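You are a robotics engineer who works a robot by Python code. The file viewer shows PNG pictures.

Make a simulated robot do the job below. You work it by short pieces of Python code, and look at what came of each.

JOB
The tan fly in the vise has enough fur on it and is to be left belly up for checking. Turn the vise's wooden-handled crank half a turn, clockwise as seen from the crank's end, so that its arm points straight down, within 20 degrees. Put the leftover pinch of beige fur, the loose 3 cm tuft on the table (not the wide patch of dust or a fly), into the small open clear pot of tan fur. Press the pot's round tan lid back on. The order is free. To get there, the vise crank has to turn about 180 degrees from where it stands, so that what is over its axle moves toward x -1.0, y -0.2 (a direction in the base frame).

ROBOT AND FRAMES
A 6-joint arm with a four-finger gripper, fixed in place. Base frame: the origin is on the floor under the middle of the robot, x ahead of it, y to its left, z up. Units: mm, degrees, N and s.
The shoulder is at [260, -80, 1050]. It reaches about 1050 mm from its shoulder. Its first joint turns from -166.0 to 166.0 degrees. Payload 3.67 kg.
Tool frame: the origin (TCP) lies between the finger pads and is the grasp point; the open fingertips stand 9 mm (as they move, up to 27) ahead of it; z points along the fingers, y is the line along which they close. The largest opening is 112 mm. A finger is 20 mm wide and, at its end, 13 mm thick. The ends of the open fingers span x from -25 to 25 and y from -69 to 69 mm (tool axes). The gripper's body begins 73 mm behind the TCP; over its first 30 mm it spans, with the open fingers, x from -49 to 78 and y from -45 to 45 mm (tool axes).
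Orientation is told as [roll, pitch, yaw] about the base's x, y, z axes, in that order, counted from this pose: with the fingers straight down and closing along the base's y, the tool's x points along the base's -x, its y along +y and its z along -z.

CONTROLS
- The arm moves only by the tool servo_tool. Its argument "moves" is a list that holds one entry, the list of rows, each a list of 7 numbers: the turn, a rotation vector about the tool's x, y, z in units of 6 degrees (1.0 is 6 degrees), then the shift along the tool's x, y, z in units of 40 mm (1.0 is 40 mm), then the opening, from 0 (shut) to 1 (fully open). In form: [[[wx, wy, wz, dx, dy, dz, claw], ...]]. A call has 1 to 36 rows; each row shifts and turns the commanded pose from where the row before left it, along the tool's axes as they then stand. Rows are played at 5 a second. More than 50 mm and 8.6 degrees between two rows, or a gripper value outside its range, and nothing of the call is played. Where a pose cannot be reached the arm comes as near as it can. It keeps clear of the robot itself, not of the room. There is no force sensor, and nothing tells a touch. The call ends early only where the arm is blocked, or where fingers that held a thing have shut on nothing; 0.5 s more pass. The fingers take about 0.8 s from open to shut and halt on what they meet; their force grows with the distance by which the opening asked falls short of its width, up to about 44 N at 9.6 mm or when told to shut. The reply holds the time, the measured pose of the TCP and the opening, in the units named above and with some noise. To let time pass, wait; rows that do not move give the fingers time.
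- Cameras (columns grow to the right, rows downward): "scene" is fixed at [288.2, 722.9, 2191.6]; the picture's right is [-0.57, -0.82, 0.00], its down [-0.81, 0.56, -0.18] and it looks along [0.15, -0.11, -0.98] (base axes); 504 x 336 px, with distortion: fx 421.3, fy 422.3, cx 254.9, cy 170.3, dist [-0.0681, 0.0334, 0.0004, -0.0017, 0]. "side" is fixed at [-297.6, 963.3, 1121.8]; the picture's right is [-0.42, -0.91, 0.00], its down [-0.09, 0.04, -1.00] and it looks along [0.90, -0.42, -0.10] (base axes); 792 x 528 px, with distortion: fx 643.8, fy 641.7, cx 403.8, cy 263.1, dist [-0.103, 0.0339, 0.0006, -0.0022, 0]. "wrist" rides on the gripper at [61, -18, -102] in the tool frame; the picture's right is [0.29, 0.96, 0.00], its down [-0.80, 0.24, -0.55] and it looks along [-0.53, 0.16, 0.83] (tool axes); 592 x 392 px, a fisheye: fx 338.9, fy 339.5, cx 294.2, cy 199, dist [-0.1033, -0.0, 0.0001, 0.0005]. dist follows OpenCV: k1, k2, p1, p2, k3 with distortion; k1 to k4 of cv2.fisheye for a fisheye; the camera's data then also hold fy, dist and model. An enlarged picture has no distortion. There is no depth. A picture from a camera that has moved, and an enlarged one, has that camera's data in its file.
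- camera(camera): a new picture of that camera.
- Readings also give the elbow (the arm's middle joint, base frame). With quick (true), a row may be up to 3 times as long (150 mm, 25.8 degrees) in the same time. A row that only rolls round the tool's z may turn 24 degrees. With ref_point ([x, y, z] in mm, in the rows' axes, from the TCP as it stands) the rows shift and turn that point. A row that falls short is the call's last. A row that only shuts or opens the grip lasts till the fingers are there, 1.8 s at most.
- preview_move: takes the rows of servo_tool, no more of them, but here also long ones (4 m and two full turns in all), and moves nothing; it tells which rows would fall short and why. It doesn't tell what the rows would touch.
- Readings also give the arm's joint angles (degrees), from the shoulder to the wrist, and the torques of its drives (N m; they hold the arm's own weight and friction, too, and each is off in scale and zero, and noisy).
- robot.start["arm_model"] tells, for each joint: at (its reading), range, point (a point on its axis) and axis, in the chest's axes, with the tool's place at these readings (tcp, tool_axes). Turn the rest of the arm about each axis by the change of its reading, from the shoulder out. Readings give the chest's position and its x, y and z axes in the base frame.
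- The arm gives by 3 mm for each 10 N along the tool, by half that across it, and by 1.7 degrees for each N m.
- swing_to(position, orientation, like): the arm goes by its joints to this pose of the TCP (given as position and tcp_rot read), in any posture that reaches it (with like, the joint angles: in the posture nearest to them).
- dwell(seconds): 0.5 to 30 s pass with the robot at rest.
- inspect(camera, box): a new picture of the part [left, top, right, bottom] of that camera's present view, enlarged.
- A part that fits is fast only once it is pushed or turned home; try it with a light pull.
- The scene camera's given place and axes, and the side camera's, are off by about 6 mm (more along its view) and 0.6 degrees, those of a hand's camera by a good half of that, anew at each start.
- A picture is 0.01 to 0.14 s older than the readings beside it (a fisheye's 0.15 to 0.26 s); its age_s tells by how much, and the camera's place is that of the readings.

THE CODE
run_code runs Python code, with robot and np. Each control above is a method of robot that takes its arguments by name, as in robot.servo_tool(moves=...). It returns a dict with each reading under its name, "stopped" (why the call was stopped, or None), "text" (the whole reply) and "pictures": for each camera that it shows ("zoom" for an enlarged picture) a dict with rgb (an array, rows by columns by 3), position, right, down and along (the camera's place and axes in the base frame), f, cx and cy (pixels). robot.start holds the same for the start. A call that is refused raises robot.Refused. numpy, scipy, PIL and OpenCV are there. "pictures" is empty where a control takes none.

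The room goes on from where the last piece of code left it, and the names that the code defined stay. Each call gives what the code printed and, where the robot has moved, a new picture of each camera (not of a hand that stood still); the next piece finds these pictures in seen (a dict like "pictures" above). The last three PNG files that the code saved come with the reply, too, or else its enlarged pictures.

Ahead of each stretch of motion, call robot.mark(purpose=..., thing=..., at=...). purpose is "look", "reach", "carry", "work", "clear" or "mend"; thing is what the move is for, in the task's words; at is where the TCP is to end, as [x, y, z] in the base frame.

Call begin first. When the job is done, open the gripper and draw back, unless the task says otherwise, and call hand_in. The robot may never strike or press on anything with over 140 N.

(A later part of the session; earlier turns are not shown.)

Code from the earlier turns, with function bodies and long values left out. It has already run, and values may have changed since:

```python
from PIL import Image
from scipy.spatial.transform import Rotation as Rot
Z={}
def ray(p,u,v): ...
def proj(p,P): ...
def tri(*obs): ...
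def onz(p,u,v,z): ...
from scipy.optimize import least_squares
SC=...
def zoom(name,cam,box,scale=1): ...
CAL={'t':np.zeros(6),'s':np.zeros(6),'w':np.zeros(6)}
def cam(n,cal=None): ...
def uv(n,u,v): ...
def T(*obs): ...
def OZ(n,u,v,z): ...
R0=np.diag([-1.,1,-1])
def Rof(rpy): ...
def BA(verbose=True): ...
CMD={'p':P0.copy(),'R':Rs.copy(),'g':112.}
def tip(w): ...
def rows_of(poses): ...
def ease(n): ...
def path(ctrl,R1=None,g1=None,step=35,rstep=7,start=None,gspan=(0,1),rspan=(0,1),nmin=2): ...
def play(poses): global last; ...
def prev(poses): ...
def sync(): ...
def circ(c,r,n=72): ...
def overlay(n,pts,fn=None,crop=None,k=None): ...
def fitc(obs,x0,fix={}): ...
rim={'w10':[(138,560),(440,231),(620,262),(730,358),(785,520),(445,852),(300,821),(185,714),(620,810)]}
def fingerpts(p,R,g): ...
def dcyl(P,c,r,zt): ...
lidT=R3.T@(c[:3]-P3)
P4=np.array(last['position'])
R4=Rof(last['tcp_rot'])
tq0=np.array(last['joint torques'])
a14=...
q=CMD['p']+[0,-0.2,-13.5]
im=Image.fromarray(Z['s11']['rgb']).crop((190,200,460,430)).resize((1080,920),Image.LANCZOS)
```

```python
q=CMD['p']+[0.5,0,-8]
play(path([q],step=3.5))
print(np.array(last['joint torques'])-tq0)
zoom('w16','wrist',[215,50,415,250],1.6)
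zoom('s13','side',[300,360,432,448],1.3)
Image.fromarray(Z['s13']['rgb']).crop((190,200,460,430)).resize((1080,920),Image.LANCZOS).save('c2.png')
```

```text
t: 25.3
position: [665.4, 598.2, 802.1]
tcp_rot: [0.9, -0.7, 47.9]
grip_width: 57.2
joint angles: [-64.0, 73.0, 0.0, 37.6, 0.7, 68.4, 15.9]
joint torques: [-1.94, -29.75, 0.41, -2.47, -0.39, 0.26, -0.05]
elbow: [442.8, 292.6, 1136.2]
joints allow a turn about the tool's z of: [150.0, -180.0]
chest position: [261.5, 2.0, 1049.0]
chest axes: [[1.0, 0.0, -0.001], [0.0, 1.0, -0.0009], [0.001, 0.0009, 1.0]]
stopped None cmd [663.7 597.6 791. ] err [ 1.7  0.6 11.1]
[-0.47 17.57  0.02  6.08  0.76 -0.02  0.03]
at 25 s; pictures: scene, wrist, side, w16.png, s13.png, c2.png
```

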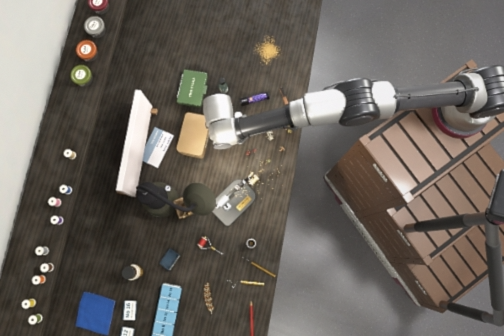

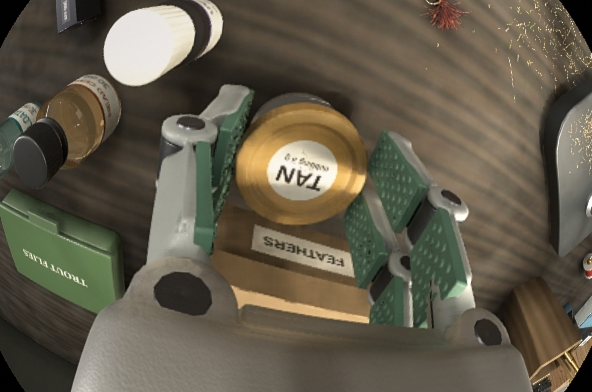

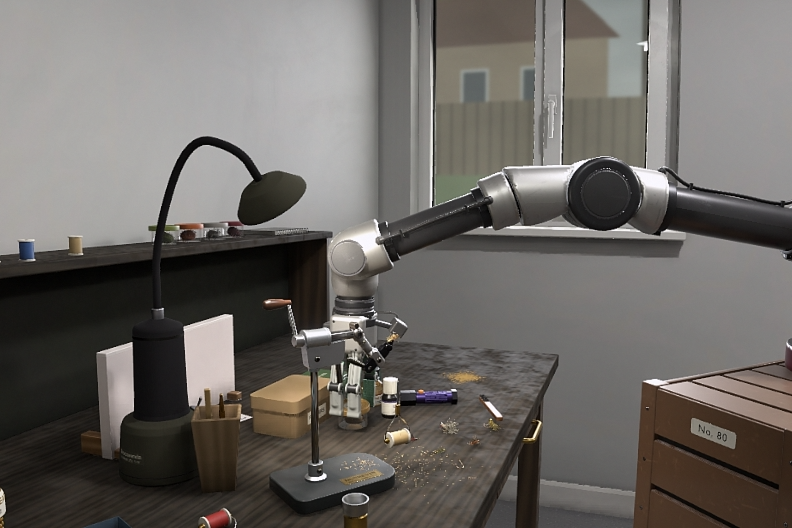

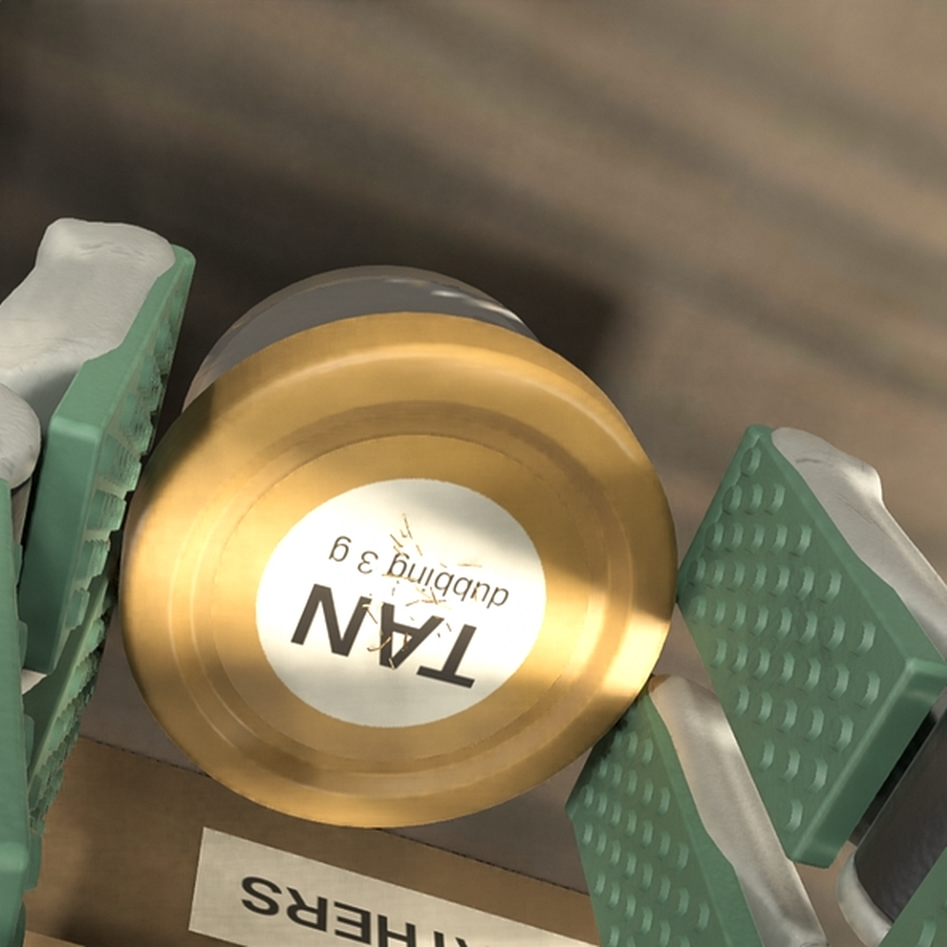

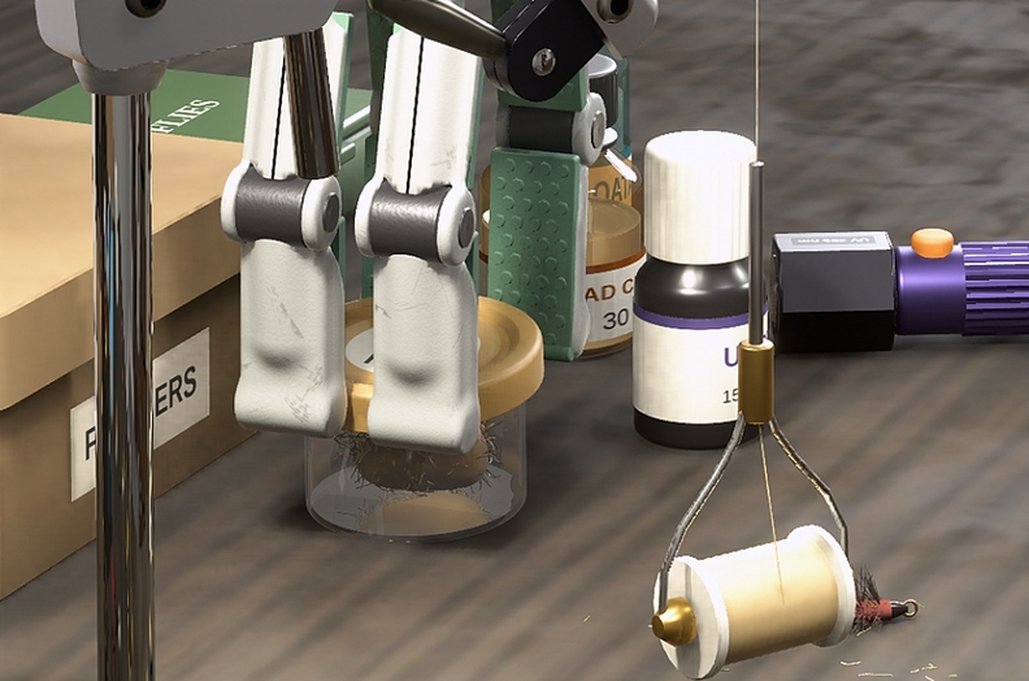

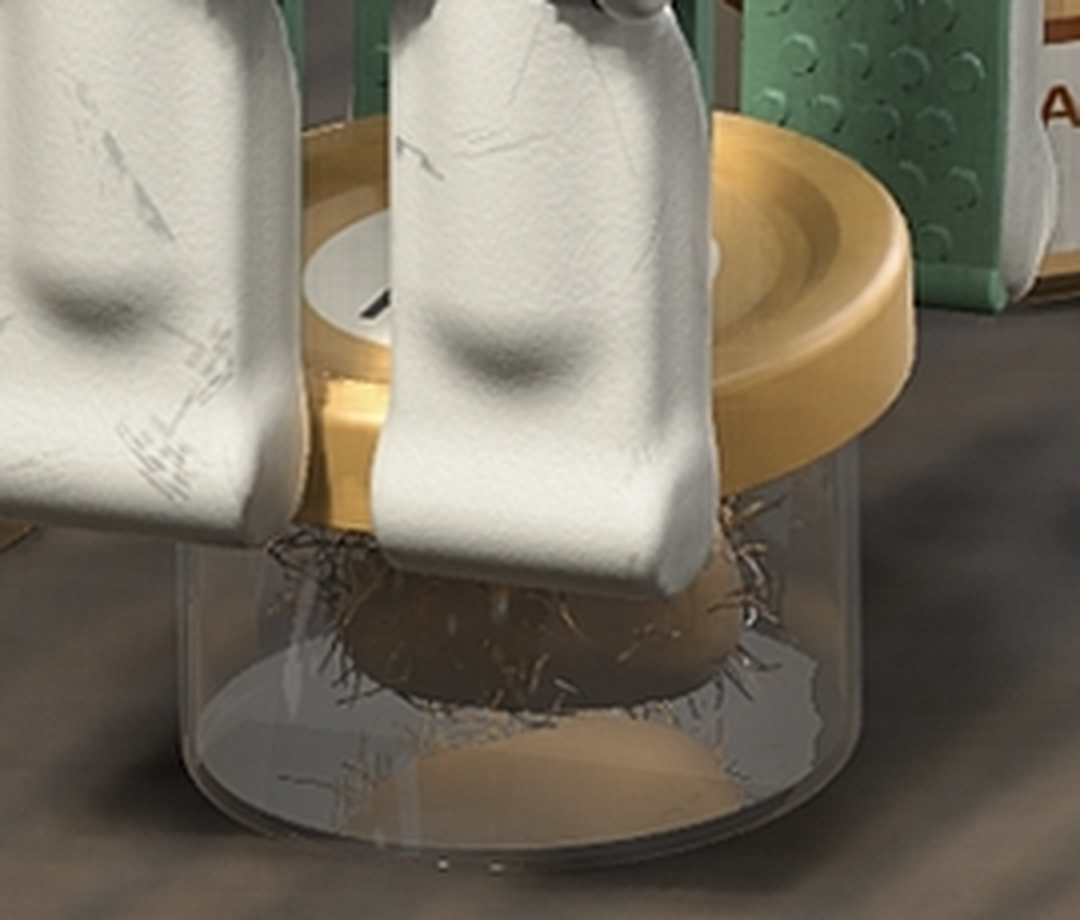

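```python
zoom('w17','wrist',[232,85,372,225],1.6)
for n in ['s9','s10','s11','s13']:
    im=Z[n]['rgb'][200:430,190:460].astype(float)
    im=(255*(im/255)**0.7).astype(np.uint8)
    Image.fromarray(im).resize((1080,920),Image.BICUBIC).save('c_'+n+'.png')
zoom('t3','scene',[185,105,269,161],2)
Image.open('w17.png').save('w17b.png');Image.open('c_s13.png').save('c_s13b.png')
```

```text
at 25 s; pictures: t3.png, w17b.png, c_s13b.png
```

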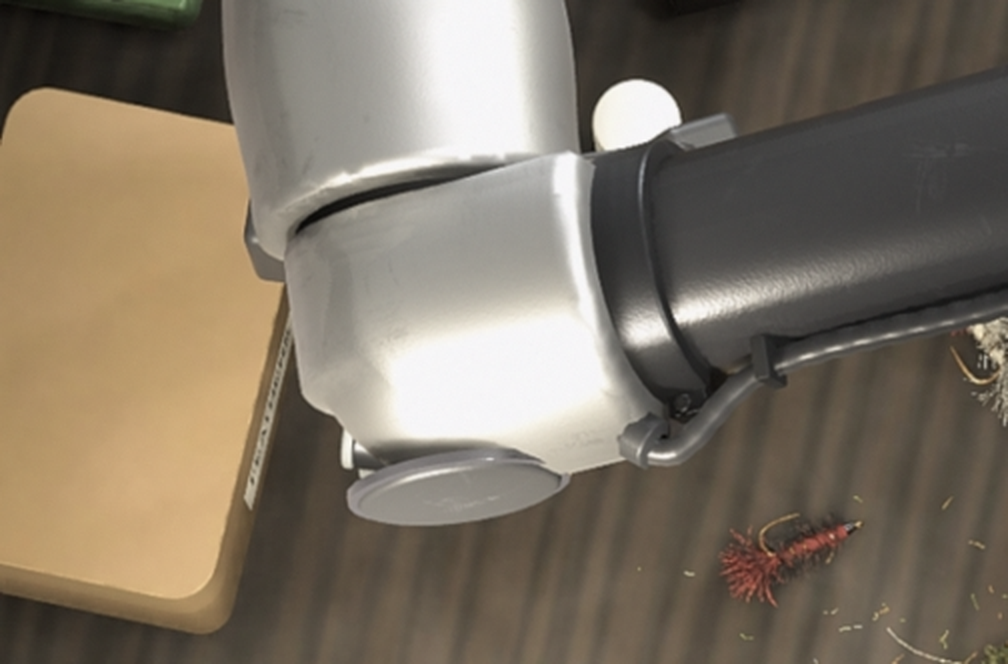

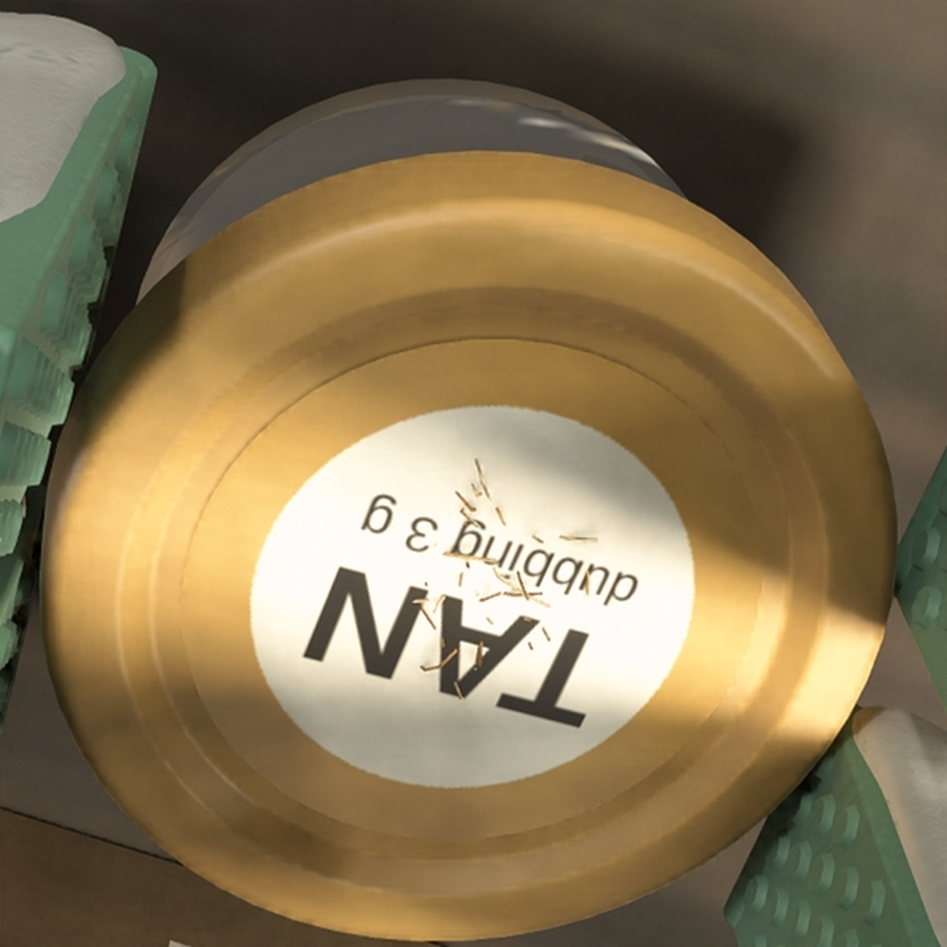

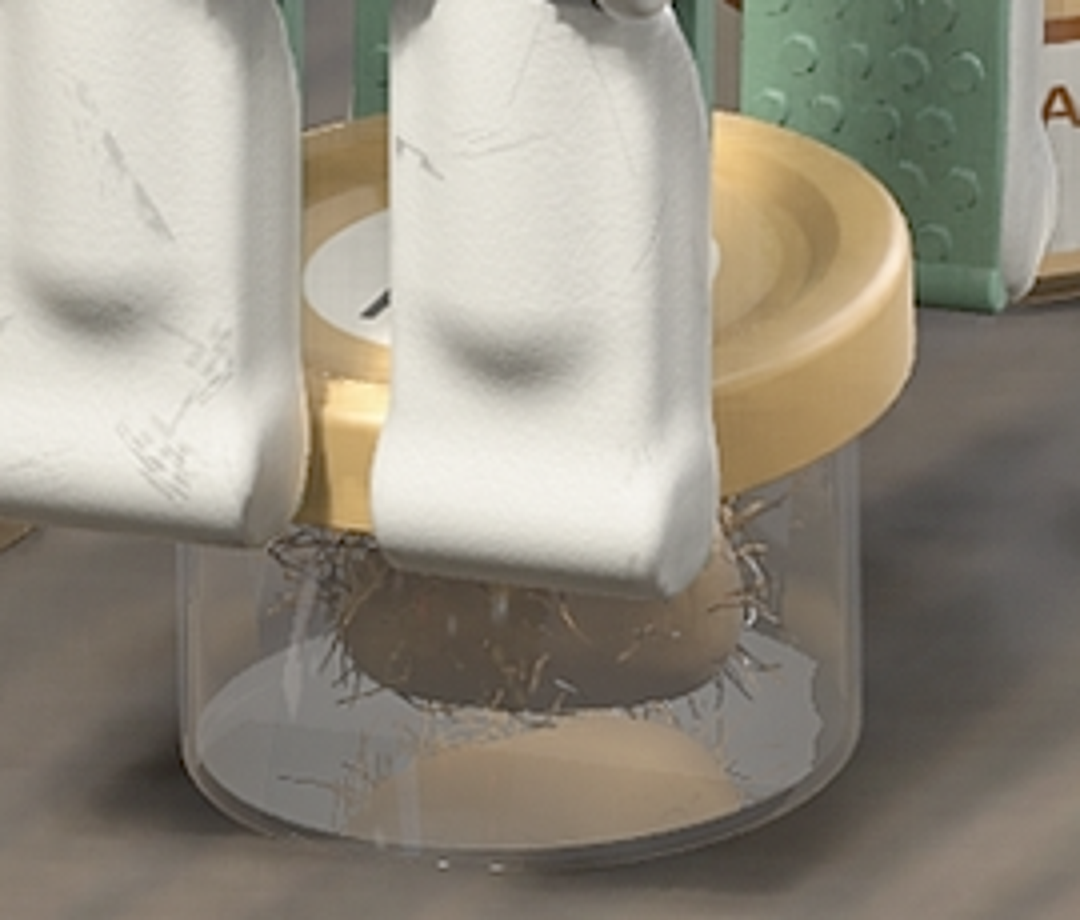

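```python
ct=np.array([61,-18,-102.]);Rc=np.array([[0.29,0.96,0],[-0.80,0.24,-0.55],[-0.53,0.16,0.83]]).T
U,_,V=np.linalg.svd(Rc);Rc=U@V
p=Z['w0'];Rw=np.stack([p['right'],p['down'],p['along']],1)
for n in ['w0','w6','w8','w9','w10','w11','w12','w13','w14','w15','w16','w17']:
    p=Z[n];Rw=np.stack([p['right'],p['down'],p['along']],1);Rt=Rw@Rc.T
    print(n,(p['position']-Rt@ct).round(1),Rot.from_matrix(Rt@R0.T).as_euler('xyz',degrees=True).round(2),p['f'],p['cx'],p['cy'])
print(fitc({'w11':[(270,585),(554,585),(412,457),(415,709)]},[650,480,758,14],{2:757.5}))
print(fitc({'w12':[(255,592),(540,592),(397,465),(398,717)]},[650,480,758,14],{2:757.5}))
```

```text
w0 [ 518.9  269.6 1234.8] [-0.01 -0.03  0.07] 338.9 294.2 199.0
w6 [537.3 495.5 838.3] [-0.12  0.31 70.06] 975.0 256.2 617.5
w8 [541.1 495.5 780. ] [ 0.3  -0.54 70.01] 910.7 192.3 473.0
w9 [677.3 603.6 813.7] [ 0.38 -0.51 46.84] 802.6 200.2 459.0
w10 [677.4 603.5 813.7] [ 0.25 -0.18 46.92] 1172.6 210.4 588.2
w11 [652.3 478.7 776.5] [ 0.26 -0.05 47.75] 867.8 228.5 449.7
w12 [651.  478.1 778.9] [ 0.23 -0.06 47.75] 867.8 228.5 449.7
w13 [666.9 594.6 817.1] [ 0.34 -0.22 47.83] 867.8 228.5 449.7
w14 [664.6 596.7 813.6] [ 0.31 -0.36 47.76] 867.8 228.5 449.7
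w15 [666.6 596.8 807.9] [-0.33 -0.57 47.73] 867.8 228.5 449.7
w16 [666.3 599.  803. ] [ 0.89 -0.84 47.86] 867.8 228.5 449.7
w17 [666.3 599.  803. ] [ 0.89 -0.84 47.86] 1331.7 261.6 485.0
(array([651.32, 478.45, 757.5 ,  14.19]), np.float64(0.11))
(array([652.15, 479.25, 757.5 ,  14.56]), np.float64(0.11))
at 25 s; pictures: none, as the robot has not moved
```

```python
r10=fitc(rim,[668,597,783,25],{3:25.05});print('rim',r10)
b10={'w10':[(445,160),(300,211),(220,288),(560,187),(630,245),(186,360)]}
print('bottom',fitc(b10,[668,596,750,23],{2:r10[0][2]-32.3}))
def edge_label(n,c0,r0):
    im=Z[n]['rgb'].astype(float);k=SC[n]
    from scipy.ndimage import map_coordinates,gaussian_filter
    g=gaussian_filter(im[...,2]/(im[...,0]+1),0.7);out=[]
    for a in np.linspace(0,2*np.pi,60,endpoint=False):
        t=np.linspace(.9,1.1,80);u=(c0[0]+t*r0[0]*np.cos(a)+.5)/k-.5;v=(c0[1]+t*r0[1]*np.sin(a)+.5)/k-.5
        f=map_coordinates(g,[v,u],order=1);m=(f[:10].mean()+f[-10:].mean())/2;i=np.argmax(f<m)
        out.append(((u[i]+.5)*k-.5,(v[i]+.5)*k-.5))
    return out
e14=edge_label('w14',(397,591),(143,126));e11=edge_label('w11',(412,583),(142,126))
print('label r on table',fitc({'w11':e11},[650,480,758,14],{2:757.3}),fitc({'w12':e14},[650,480,758,14],{2:757.3}),fitc({'t1':edge_label('t1',(531,195),(49,48))},[650,480,758,14],{2:757.3}))
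X=Rof([0,0,48])
for rl in (14.3,14.5,14.7):
    l=fitc({'w14':e14},[668,596,790,14],{3:rl})[0]
    fr=fitc({'w14':[(400,304),(250,348),(540,340),(620,410),(188,400)]},[668,596,785,28],{2:l[2]-7})[0]
    tp=fitc({'w14':[(123,580),(672,580),(400,819),(200,745),(600,745)]},[668,596,790,28],{2:l[2]+1})[0]
    b=fitc({'w14':[(375,250),(280,273),(220,322),(188,395),(460,270),(510,308),(530,335)]},[668,596,751,23],{2:l[2]-7.3-34.3,3:23.5})[0]
    print(rl,l,fr,tp,b,'lid-pot in tool',(X.T@(l-b)[:3]).round(2))
```

```text
rim (array([667.64, 596.69, 781.53,  25.05]), np.float64(1.6))
bottom (array([667.95, 596.9 , 749.23,  23.49]), np.float64(1.43))
label r on table (array([651.35, 478.52, 757.3 ,  14.21]), np.float64(0.28)) (array([652.27, 479.3 , 757.3 ,  14.6 ]), np.float64(0.36)) (array([651.12, 480.35, 757.3 ,  14.83]), np.float64(0.16))
14.3 [665.41 596.59 794.68  14.3 ] [665.18 596.79 787.68  27.39] [665.27 596.89 795.68  27.21] [667.64 596.35 753.08  23.5 ] lid-pot in tool [  1.31   1.82 -41.6 ]
14.5 [665.76 597.47 792.98  14.5 ] [665.51 597.62 785.98  27.76] [665.62 597.77 793.98  27.59] [667.83 596.71 751.38  23.5 ] lid-pot in tool [  0.82   2.05 -41.6 ]
14.7 [666.12 598.35 791.27  14.7 ] [665.84 598.46 784.27  28.12] [665.98 598.67 792.27  27.98] [668.02 597.06 749.67  23.5 ] lid-pot in tool [  0.31   2.28 -41.6 ]
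at 25 s; pictures: none, as the robot has not moved
```

```python
def toolcam(n):
    p=dict(Z[n]);p0=Z['w0'];Rw=Rof([0,0,0]).T@np.stack([p0['right'],p0['down'],p0['along']],1)
    c=CAL['w'];p['position']=ct+Rw@c[:3];R=Rw@Rot.from_rotvec(np.radians(c[3:])).as_matrix()
    p['right'],p['down'],p['along']=R.T;return p
from scipy.ndimage import map_coordinates,gaussian_filter
from scipy.spatial import ConvexHull
def lid_edges(n,c0,r0):
    im=Z[n]['rgb'].astype(float);k=SC[n]
    g=gaussian_filter((im[...,0]-im[...,2])/(im[...,0]+im[...,2]+8),0.7);out=[]
    for a in np.linspace(0,2*np.pi,90,endpoint=False):
        t=np.linspace(.92,1.08,120);u=(c0[0]+t*r0[0]*np.cos(a)+.5)/k-.5;v=(c0[1]+t*r0[1]*np.sin(a)+.5)/k-.5
        f=map_coordinates(g,[v,u],order=1);i=np.argmin(gaussian_filter(np.gradient(f),2))
        out.append(((u[i]+.5)*k-.5,(v[i]+.5)*k-.5))
    return out
def hull_d(U,P):
    E=ConvexHull(U).equations;return (P@E[:,:2].T+E[:,2]).max(1)
prof=[(28.25,0),(28.25,-7.9),(27.9,-8.9),(27,-9.4)]
LM=np.concatenate([circ([0,0,z],r,120) for r,z in prof])
def fitlid(n,sil,labp,fix=None):
    p=toolcam(n);S=np.array([uv(n,*x) for x in sil]);Lp=np.array([uv(n,*x) for x in labp])
    def res(x):
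        R=Rot.from_rotvec(np.radians([x[3],x[4],0])).as_matrix()
        r=[hull_d(proj(p,LM@R.T+x[:3]),S),hull_d(proj(p,circ([0,0,-x[6]],x[5],120)@R.T+x[:3]),Lp)]
        if fix: r.append([(x[k]-v)*100 for k,v in fix.items()])
        return np.concatenate(r)
    x0=np.array([-1.6,-2,27,0,0,14.7,7.3])
    for k,v in (fix or {}).items(): x0[k]=v
    o=least_squares(res,x0,loss='soft_l1',f_scale=.4);return o.x.round(2),np.median(np.abs(o.fun)).round(2)
s14=lid_edges('w14',(397,562),(274,257));f14=fitlid('w14',s14,e14);print(f14)
f14=fitlid('w14',s14,e14,{3:0,4:0});print(f14);FX={5:f14[0][5],6:f14[0][6]}
print(fitlid('w14',s14,e14,FX))
s16=lid_edges('w16',(399,570),(278,258));e16=edge_label('w16',(401,602),(145,125))
print(fitlid('w16',s16,e16));print(fitlid('w16',s16,e16,FX))
print(fitlid('w17',lid_edges('w17',(467,546),(428,395)),edge_label('w17',(472,596),(222,191)),FX))
```

```text
(array([-2.34, -0.06, 30.2 ,  0.47,  0.14, 14.74,  7.46]), np.float64(0.36))
(array([-2.37, -0.  , 30.25,  0.  ,  0.  , 14.73,  7.47]), np.float64(0.37))
(array([-2.34, -0.06, 30.19,  0.42,  0.05, 14.73,  7.47]), np.float64(0.35))
(array([-1.67, -0.56, 26.81,  6.65,  1.27, 14.77,  7.45]), np.float64(0.46))
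(array([-1.67, -0.55, 26.8 ,  6.53,  1.09, 14.73,  7.47]), np.float64(0.43))
(array([-1.83, -0.45, 27.06,  6.19,  0.97, 14.73,  7.47]), np.float64(0.45))
at 25 s; pictures: none, as the robot has not moved
```

```python
Rl=Rof([0,0,48]);Rt=Rl@Rot.from_rotvec(np.radians([6.0,1.0,0])).as_matrix().T
Lb=np.array([-0.5,-0.5,25.0])
Lgoal=np.array([663.2,597.8,812.5])+Rl@np.array([-1.1,0,28.2])-2.5*Rl[:,1]+[0,0,2.0]
goal=Lgoal-Rt@Lb;print(goal)
robot.mark(purpose='mend',thing="the pot's round tan lid",at=[float(x) for x in goal])
ps=path([CMD['p']+[0,0,12],CMD['p']+[0,0,17],goal],Rt,44,step=5,rspan=(.55,1))
print(round(dcyl(fingerpts(goal-[0,0,10],Rt,57),[686,523],14,817)))
play(ps);tq0=np.array(last['joint torques'])
zoom('w18','wrist',[215,50,415,250],1.6)
zoom('s14','side',[300,360,432,448],1.3)
def crop(n,fn='c2.png'):
    im=Z[n]['rgb'][200:430,190:460].astype(float);im=(255*(im/255)**0.8).astype(np.uint8)
    Image.fromarray(im).resize((1080,920),Image.BICUBIC).save(fn)
crop('s14')
```

```text
[666.73969052 594.83367535 811.20279803]
2
t: 27.1
position: [667.8, 594.2, 811.7]
tcp_rot: [6.3, -1.0, 47.7]
grip_width: 57.2
joint angles: [-62.2, 70.0, 0.0, 41.4, 6.2, 66.1, 12.0]
joint torques: [-1.54, -46.8, 0.33, -8.33, -1.13, 0.19, -0.01]
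elbow: [453.1, 284.9, 1159.7]
joints allow a turn about the tool's z of: [160.0, -180.0]
chest position: [262.0, 2.7, 1048.8]
chest axes: [[1.0, 0.0001, -0.0015], [-0.0001, 1.0, -0.0016], [0.0015, 0.0016, 1.0]]
stopped None cmd [666.7 594.8 811.2] err [ 1.1 -0.6  0.5]
at 27 s; pictures: scene, wrist, side, w18.png, s14.png, c2.png
```

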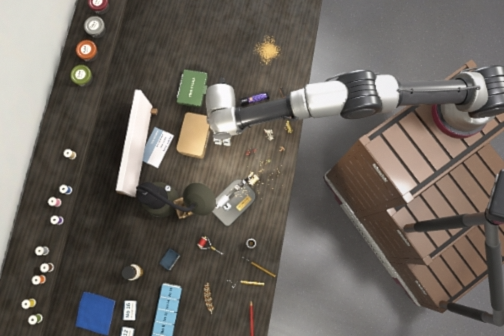

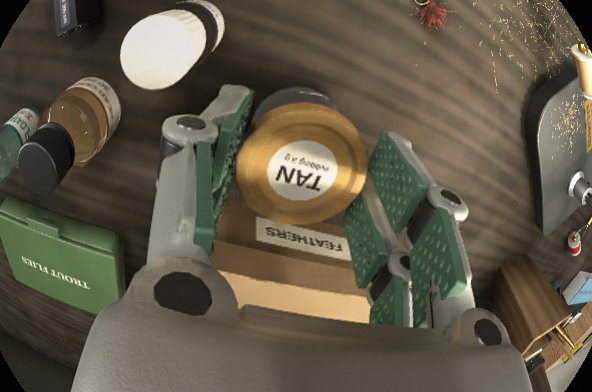

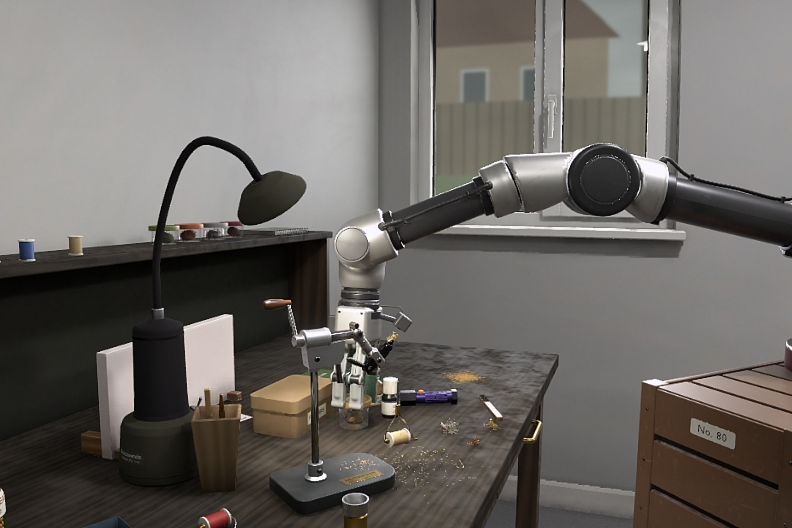

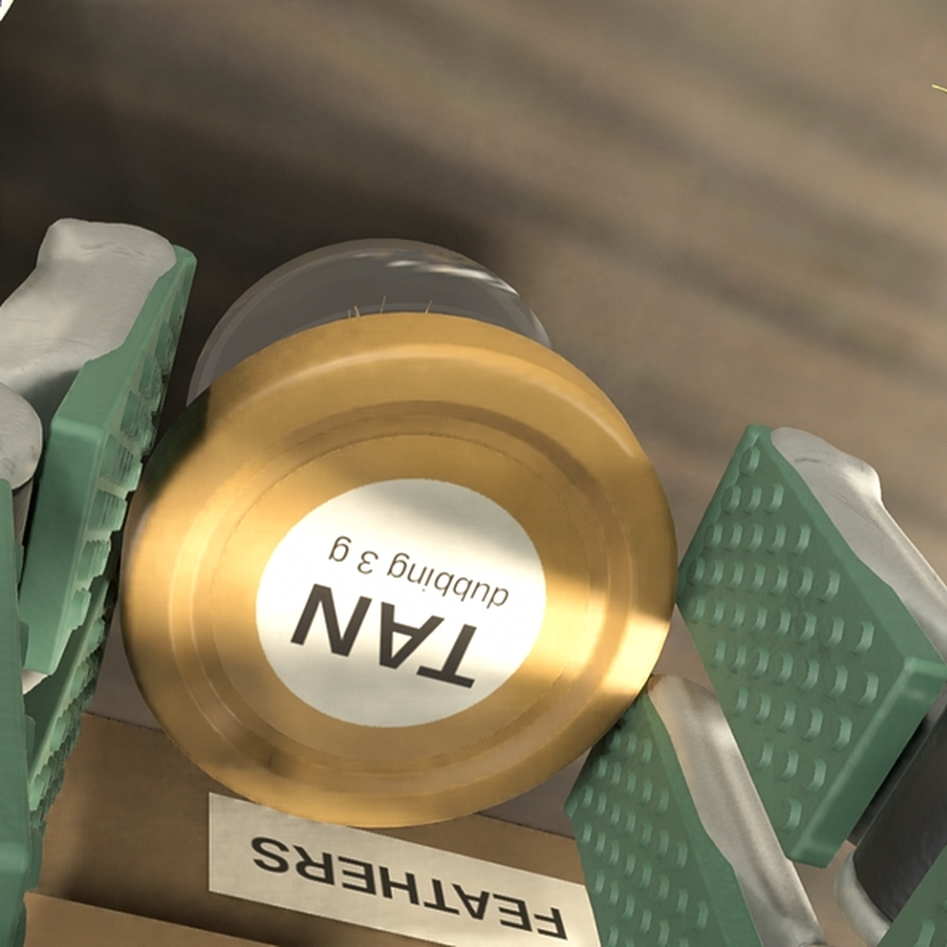

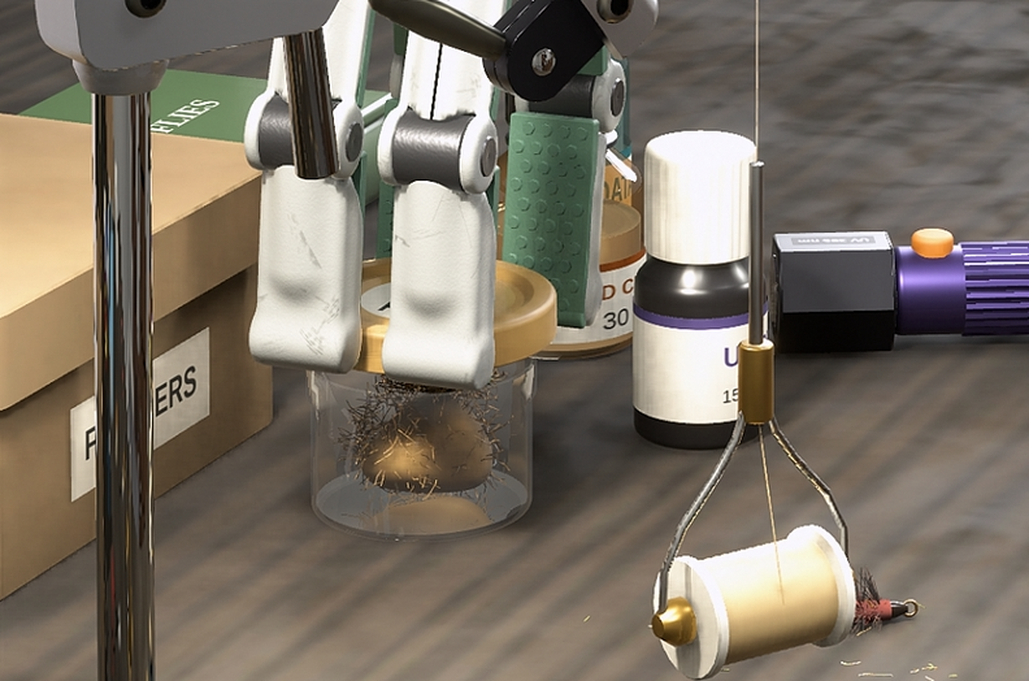

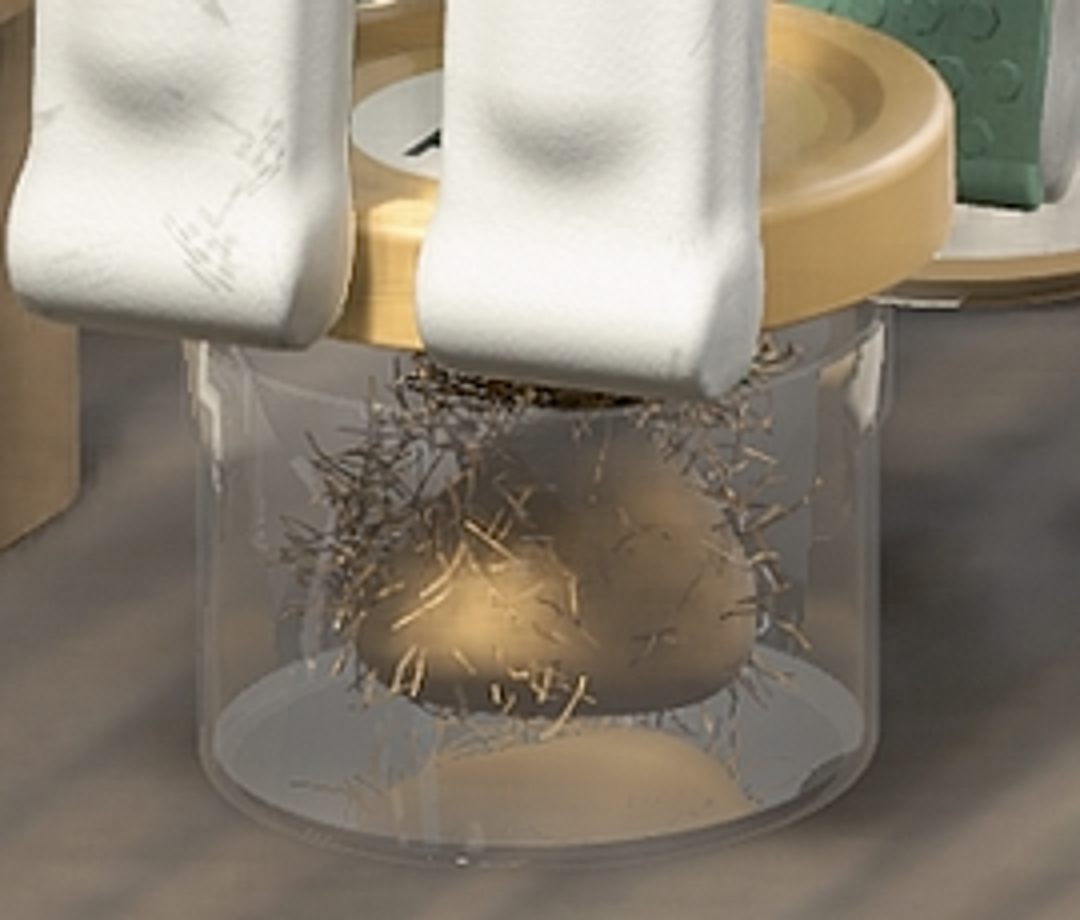

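```python
def offset(n,arc,gap,lab=e16):
    l=fitc({n:lab},[668,596,790,14],{3:14.73})
    b=fitc({n:arc},[668,596,751,23],{2:l[0][2]-7.4-32.3-gap,3:23.5})
    b2=fitc({n:arc},[668,596,751,23],{2:l[0][2]-7.4-32.3-gap})
    d=(l[0]-b[0])[:2]+[0.3,0.2]
    print(l,b,b2,'lid-pot base',d.round(2),'tool48',(X.T@np.r_[d,0]).round(2),'side right',round(d@[-.36,-.93],2));return d
def potarc(n,guess):
    im=Z[n]['rgb'].astype(float);k=SC[n];g=gaussian_filter(im[...,2],0.7)
    G=np.array(guess,float);A=np.c_[2*G,np.ones(len(G))];c=np.linalg.lstsq(A,(G**2).sum(1),rcond=None)[0][:2]
    an=np.unwrap(np.arctan2(*(G-c).T[::-1]));rr=np.linalg.norm(G-c,axis=1);o=np.argsort(an);out=[]
    for a in np.linspace(an.min(),an.max(),25):
        t=np.interp(a,an[o],rr[o])+np.linspace(-5,7,60);u=(c[0]+t*np.cos(a)+.5)/k-.5;v=(c[1]+t*np.sin(a)+.5)/k-.5
        i=np.argmin(gaussian_filter(np.gradient(map_coordinates(g,[v,u],order=1)),2));out.append(((u[i]+.5)*k-.5,(v[i]+.5)*k-.5))
    return out
g18=[(189,395),(220,320),(290,259),(380,238),(470,259),(525,302),(550,342)]
d=offset('w18',potarc('w18',g18),5.0)
offset('w14',potarc('w14',[(190,390),(220,322),(280,273),(375,250),(460,270),(510,308),(526,328)]),2,e14)
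print(fitc({'w10':potarc('w10',[(186,360),(220,288),(300,211),(445,160),(560,187),(630,245)])},[668,596,750,23],{2:r10[0][2]-32.3}),r10)
print('side: lid centre - pot centre, mm',((953-28.25*14.2)-(198+881)/2)/14.2)
```

```text
(array([668.63, 597.02, 793.63,  14.73]), np.float64(0.35)) (array([666.79, 598.01, 748.93,  23.51]), np.float64(2.7)) (array([667.05, 598.78, 748.93,  24.17]), np.float64(2.86)) lid-pot base [ 2.14 -0.79] tool48 [-0.84 -2.12  0.  ] side right -0.04
(array([666.17, 598.49, 791.02,  14.73]), np.float64(0.32)) (array([668.16, 597.05, 749.32,  23.51]), np.float64(1.31)) (array([668.32, 597.64, 749.32,  24.02]), np.float64(1.22)) lid-pot base [-1.69  1.64] tool48 [-0.09  2.35  0.  ] side right -0.92
(array([667.95, 597.19, 749.23,  23.99]), np.float64(1.45)) (array([667.64, 596.69, 781.53,  25.05]), np.float64(1.6))
side: lid centre - pot centre, mm 0.8697183098591565
at 27 s; pictures: none, as the robot has not moved
```

```python
Lb=np.array([-1.0,-0.6,25.3])
Lnow=CMD['p']+CMD['R']@Lb
Rt2=Rot.from_euler('z',10,degrees=True).as_matrix()@Rt
goal=Lnow+[-1.6,1.3,-2.5]-Rt2@Lb
print(round(dcyl(fingerpts(goal-[0,0,9],Rt2,66),[686,523],13,817)))
robot.mark(purpose='mend',thing="the pot's round tan lid",at=[float(x) for x in goal])
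play(path([goal],Rt2,44,nmin=3));tq0=np.array(last['joint torques'])
zoom('w19','wrist',[215,50,415,250],1.6)
zoom('s15','side',[300,360,432,448],1.3);crop('s15')
```

```text
9
t: 28.1
position: [666.9, 596.5, 811.1]
tcp_rot: [6.3, -1.1, 57.9]
grip_width: 57.2
joint angles: [-62.2, 71.5, 0.0, 38.4, 6.6, 68.4, 1.9]
joint torques: [-1.72, -47.79, 0.19, -8.19, -1.08, 0.04, 0.03]
elbow: [456.1, 285.7, 1145.2]
joints allow a turn about the tool's z of: [170.0, -170.0]
chest position: [262.0, 2.7, 1048.8]
chest axes: [[1.0, 0.0, -0.0015], [0.0, 1.0, -0.0016], [0.0015, 0.0016, 1.0]]
stopped None cmd [665.6 596.3 808.7] err [1.3 0.2 2.4]
at 28 s; pictures: scene, wrist, side, w19.png, s15.png, c2.png
```

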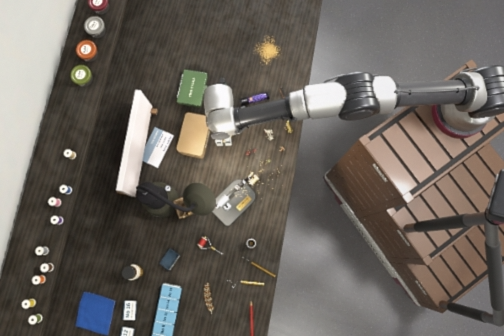

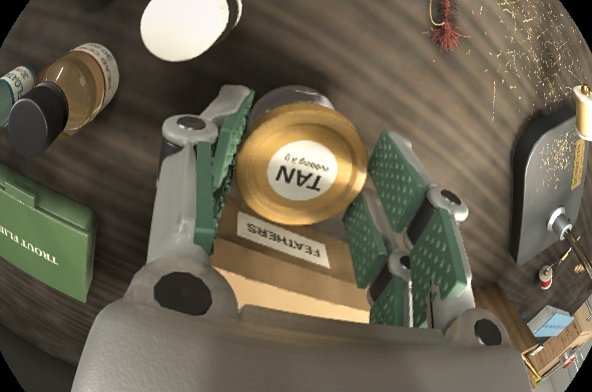

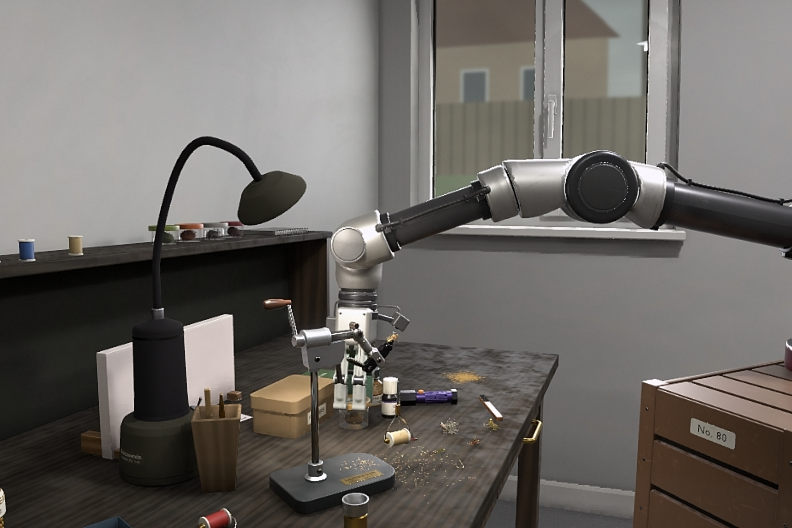

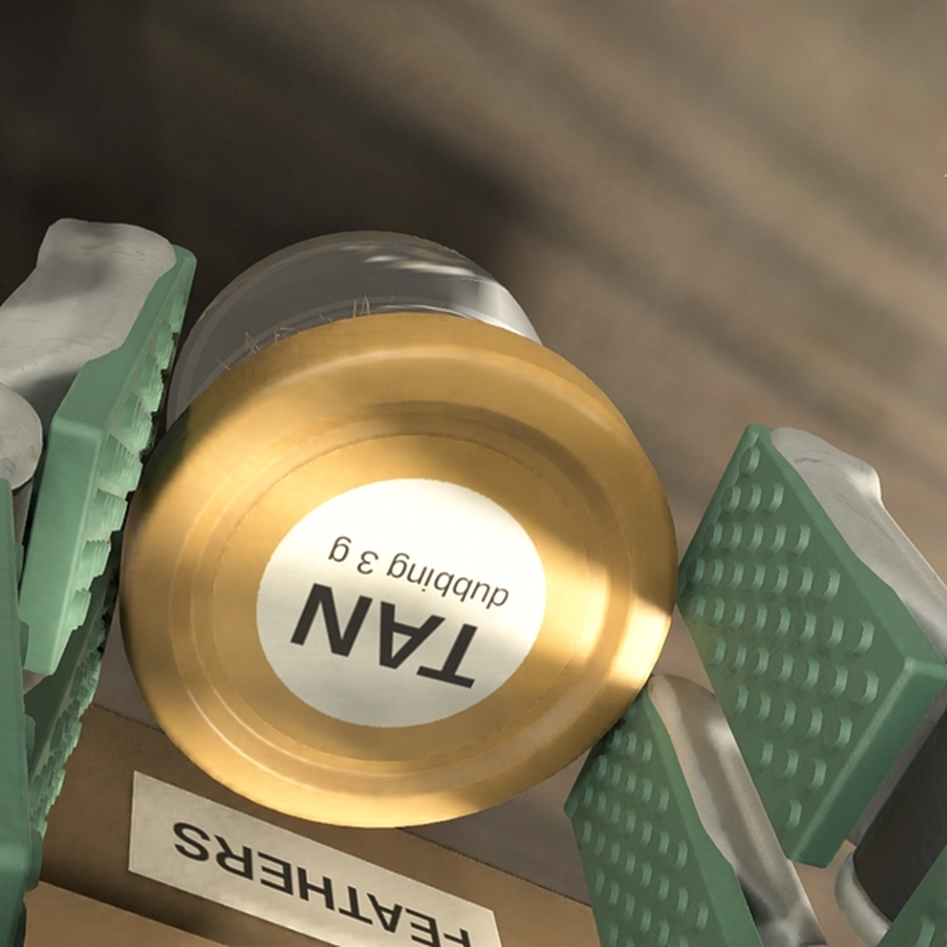

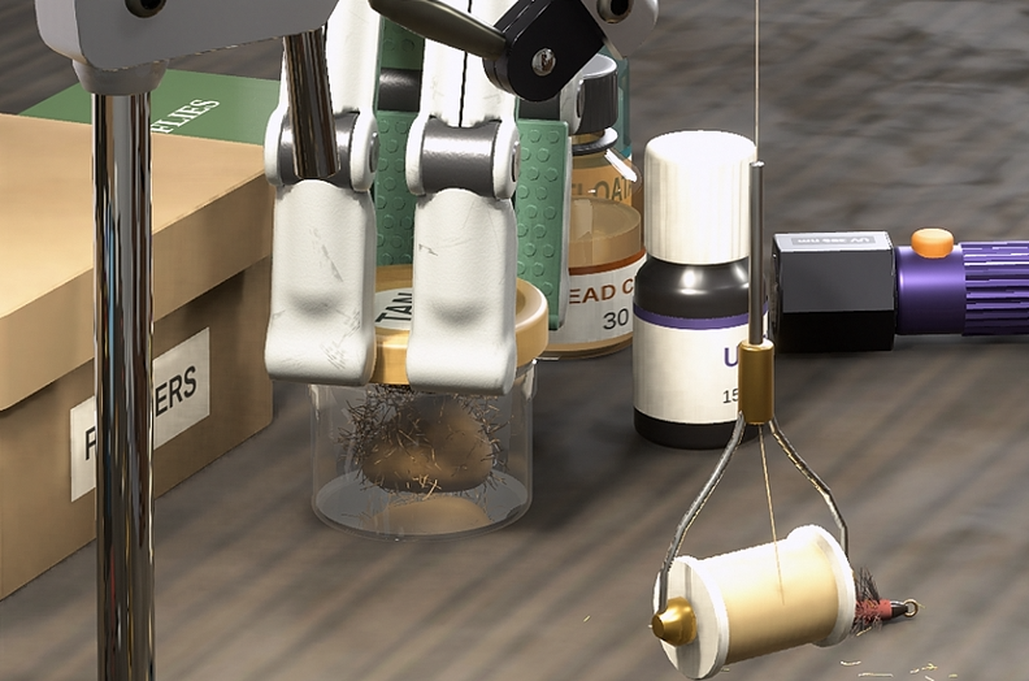

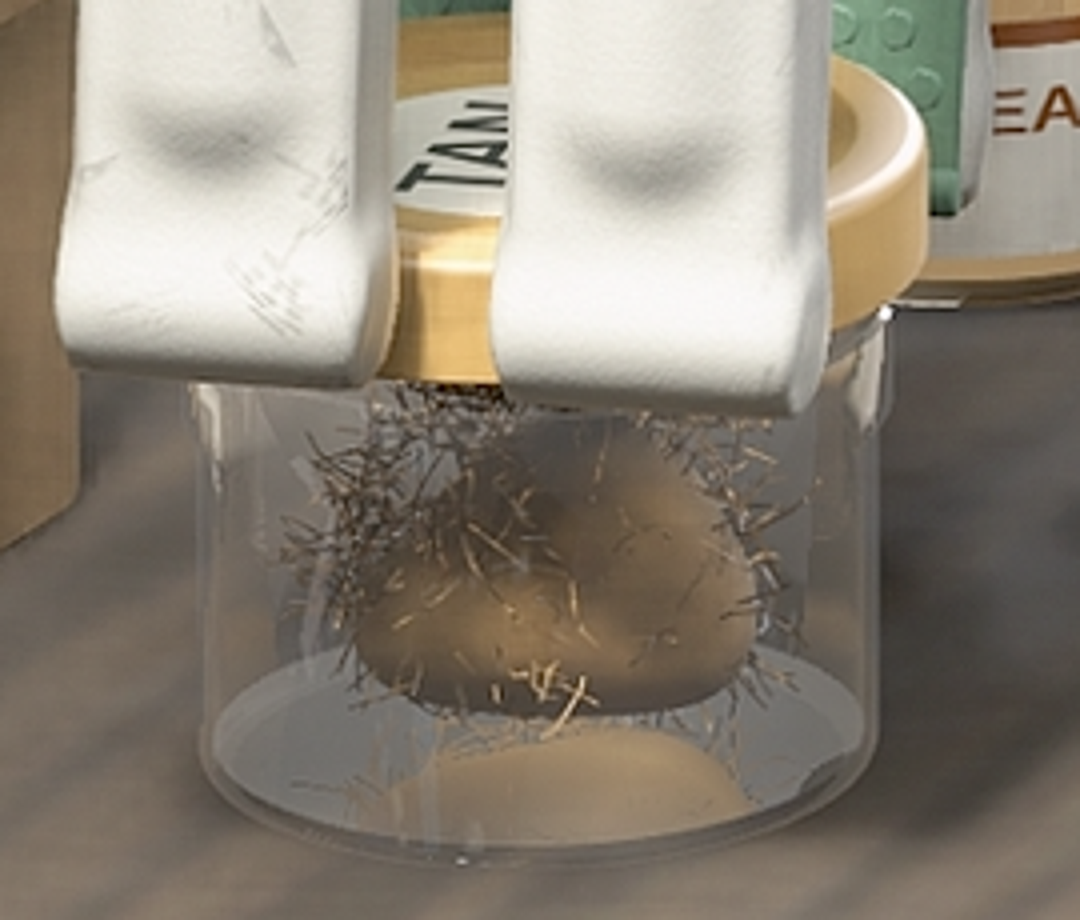

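```python
def offset(n,arc,gap,lab=e16):
    l=fitc({n:lab},[668,596,790,14],{3:14.73})
    b=fitc({n:arc},[668,596,751,23],{2:l[0][2]-7.4-32.3-gap,3:24.0})
    b2=fitc({n:arc},[668,596,751,23],{2:l[0][2]-7.4-32.3-gap})
    d=(l[0]-b[0])[:2]+[0.3,0.5]
    print(l,b,b2,'lid-pot base',d.round(2),'tool48',(X.T@np.r_[d,0]).round(2),'side right',round(d@[-.36,-.93],2));return d
d=offset('w19',potarc('w19',[(169,390),(200,315),(270,255),(365,231),(460,254),(510,293),(536,332)]),3.0)
print('side',((929-28.25*14.2)-(198+881)/2)/14.2)
```

```text
(array([665.71, 600.2 , 792.11,  14.73]), np.float64(0.32)) (array([665.47, 599.64, 749.41,  24.  ]), np.float64(2.53)) (array([665.46, 599.62, 749.41,  23.98]), np.float64(2.51)) lid-pot base [0.54 1.06] tool48 [-1.15  0.31  0.  ] side right -1.18
side -0.8204225352112661
at 28 s; pictures: none, as the robot has not moved
```

```python
robot.mark(purpose='work',thing="the pot's round tan lid",at=[666.5,595.7,800.5])
q1=CMD['p']+[-0.4,-0.8,-0.7]
ps=[(q1,CMD['R'],44)]+path([q1+[0,0,-17]],step=3.5,start=(q1,CMD['R'],44))
play(ps);print(np.array(last['joint torques'])-tq0)
zoom('w20','wrist',[215,50,415,250],1.6)
zoom('s16','side',[300,360,432,448],1.3);crop('s16')
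```

```text
t: 30.1
position: [665.9, 596.0, 800.5]
tcp_rot: [6.3, -1.3, 57.9]
grip_width: 57.2
joint angles: [-62.1, 72.3, 0.0, 38.5, 6.7, 67.6, 1.7]
joint torques: [-2.49, -31.64, 0.38, -3.96, -0.43, -1.29, 0.0]
elbow: [454.6, 288.9, 1140.7]
joints allow a turn about the tool's z of: [170.0, -170.0]
chest position: [262.4, -0.9, 1048.9]
chest axes: [[1.0, 0.0, -0.001], [0.0, 1.0, -0.0007], [0.001, 0.0007, 1.0]]
stopped None cmd [665.2 595.5 791. ] err [0.7 0.5 9.5]
[-0.77 16.15  0.19  4.23  0.65 -1.33 -0.03]
at 30 s; pictures: scene, wrist, side, w20.png, s16.png, c2.png
```

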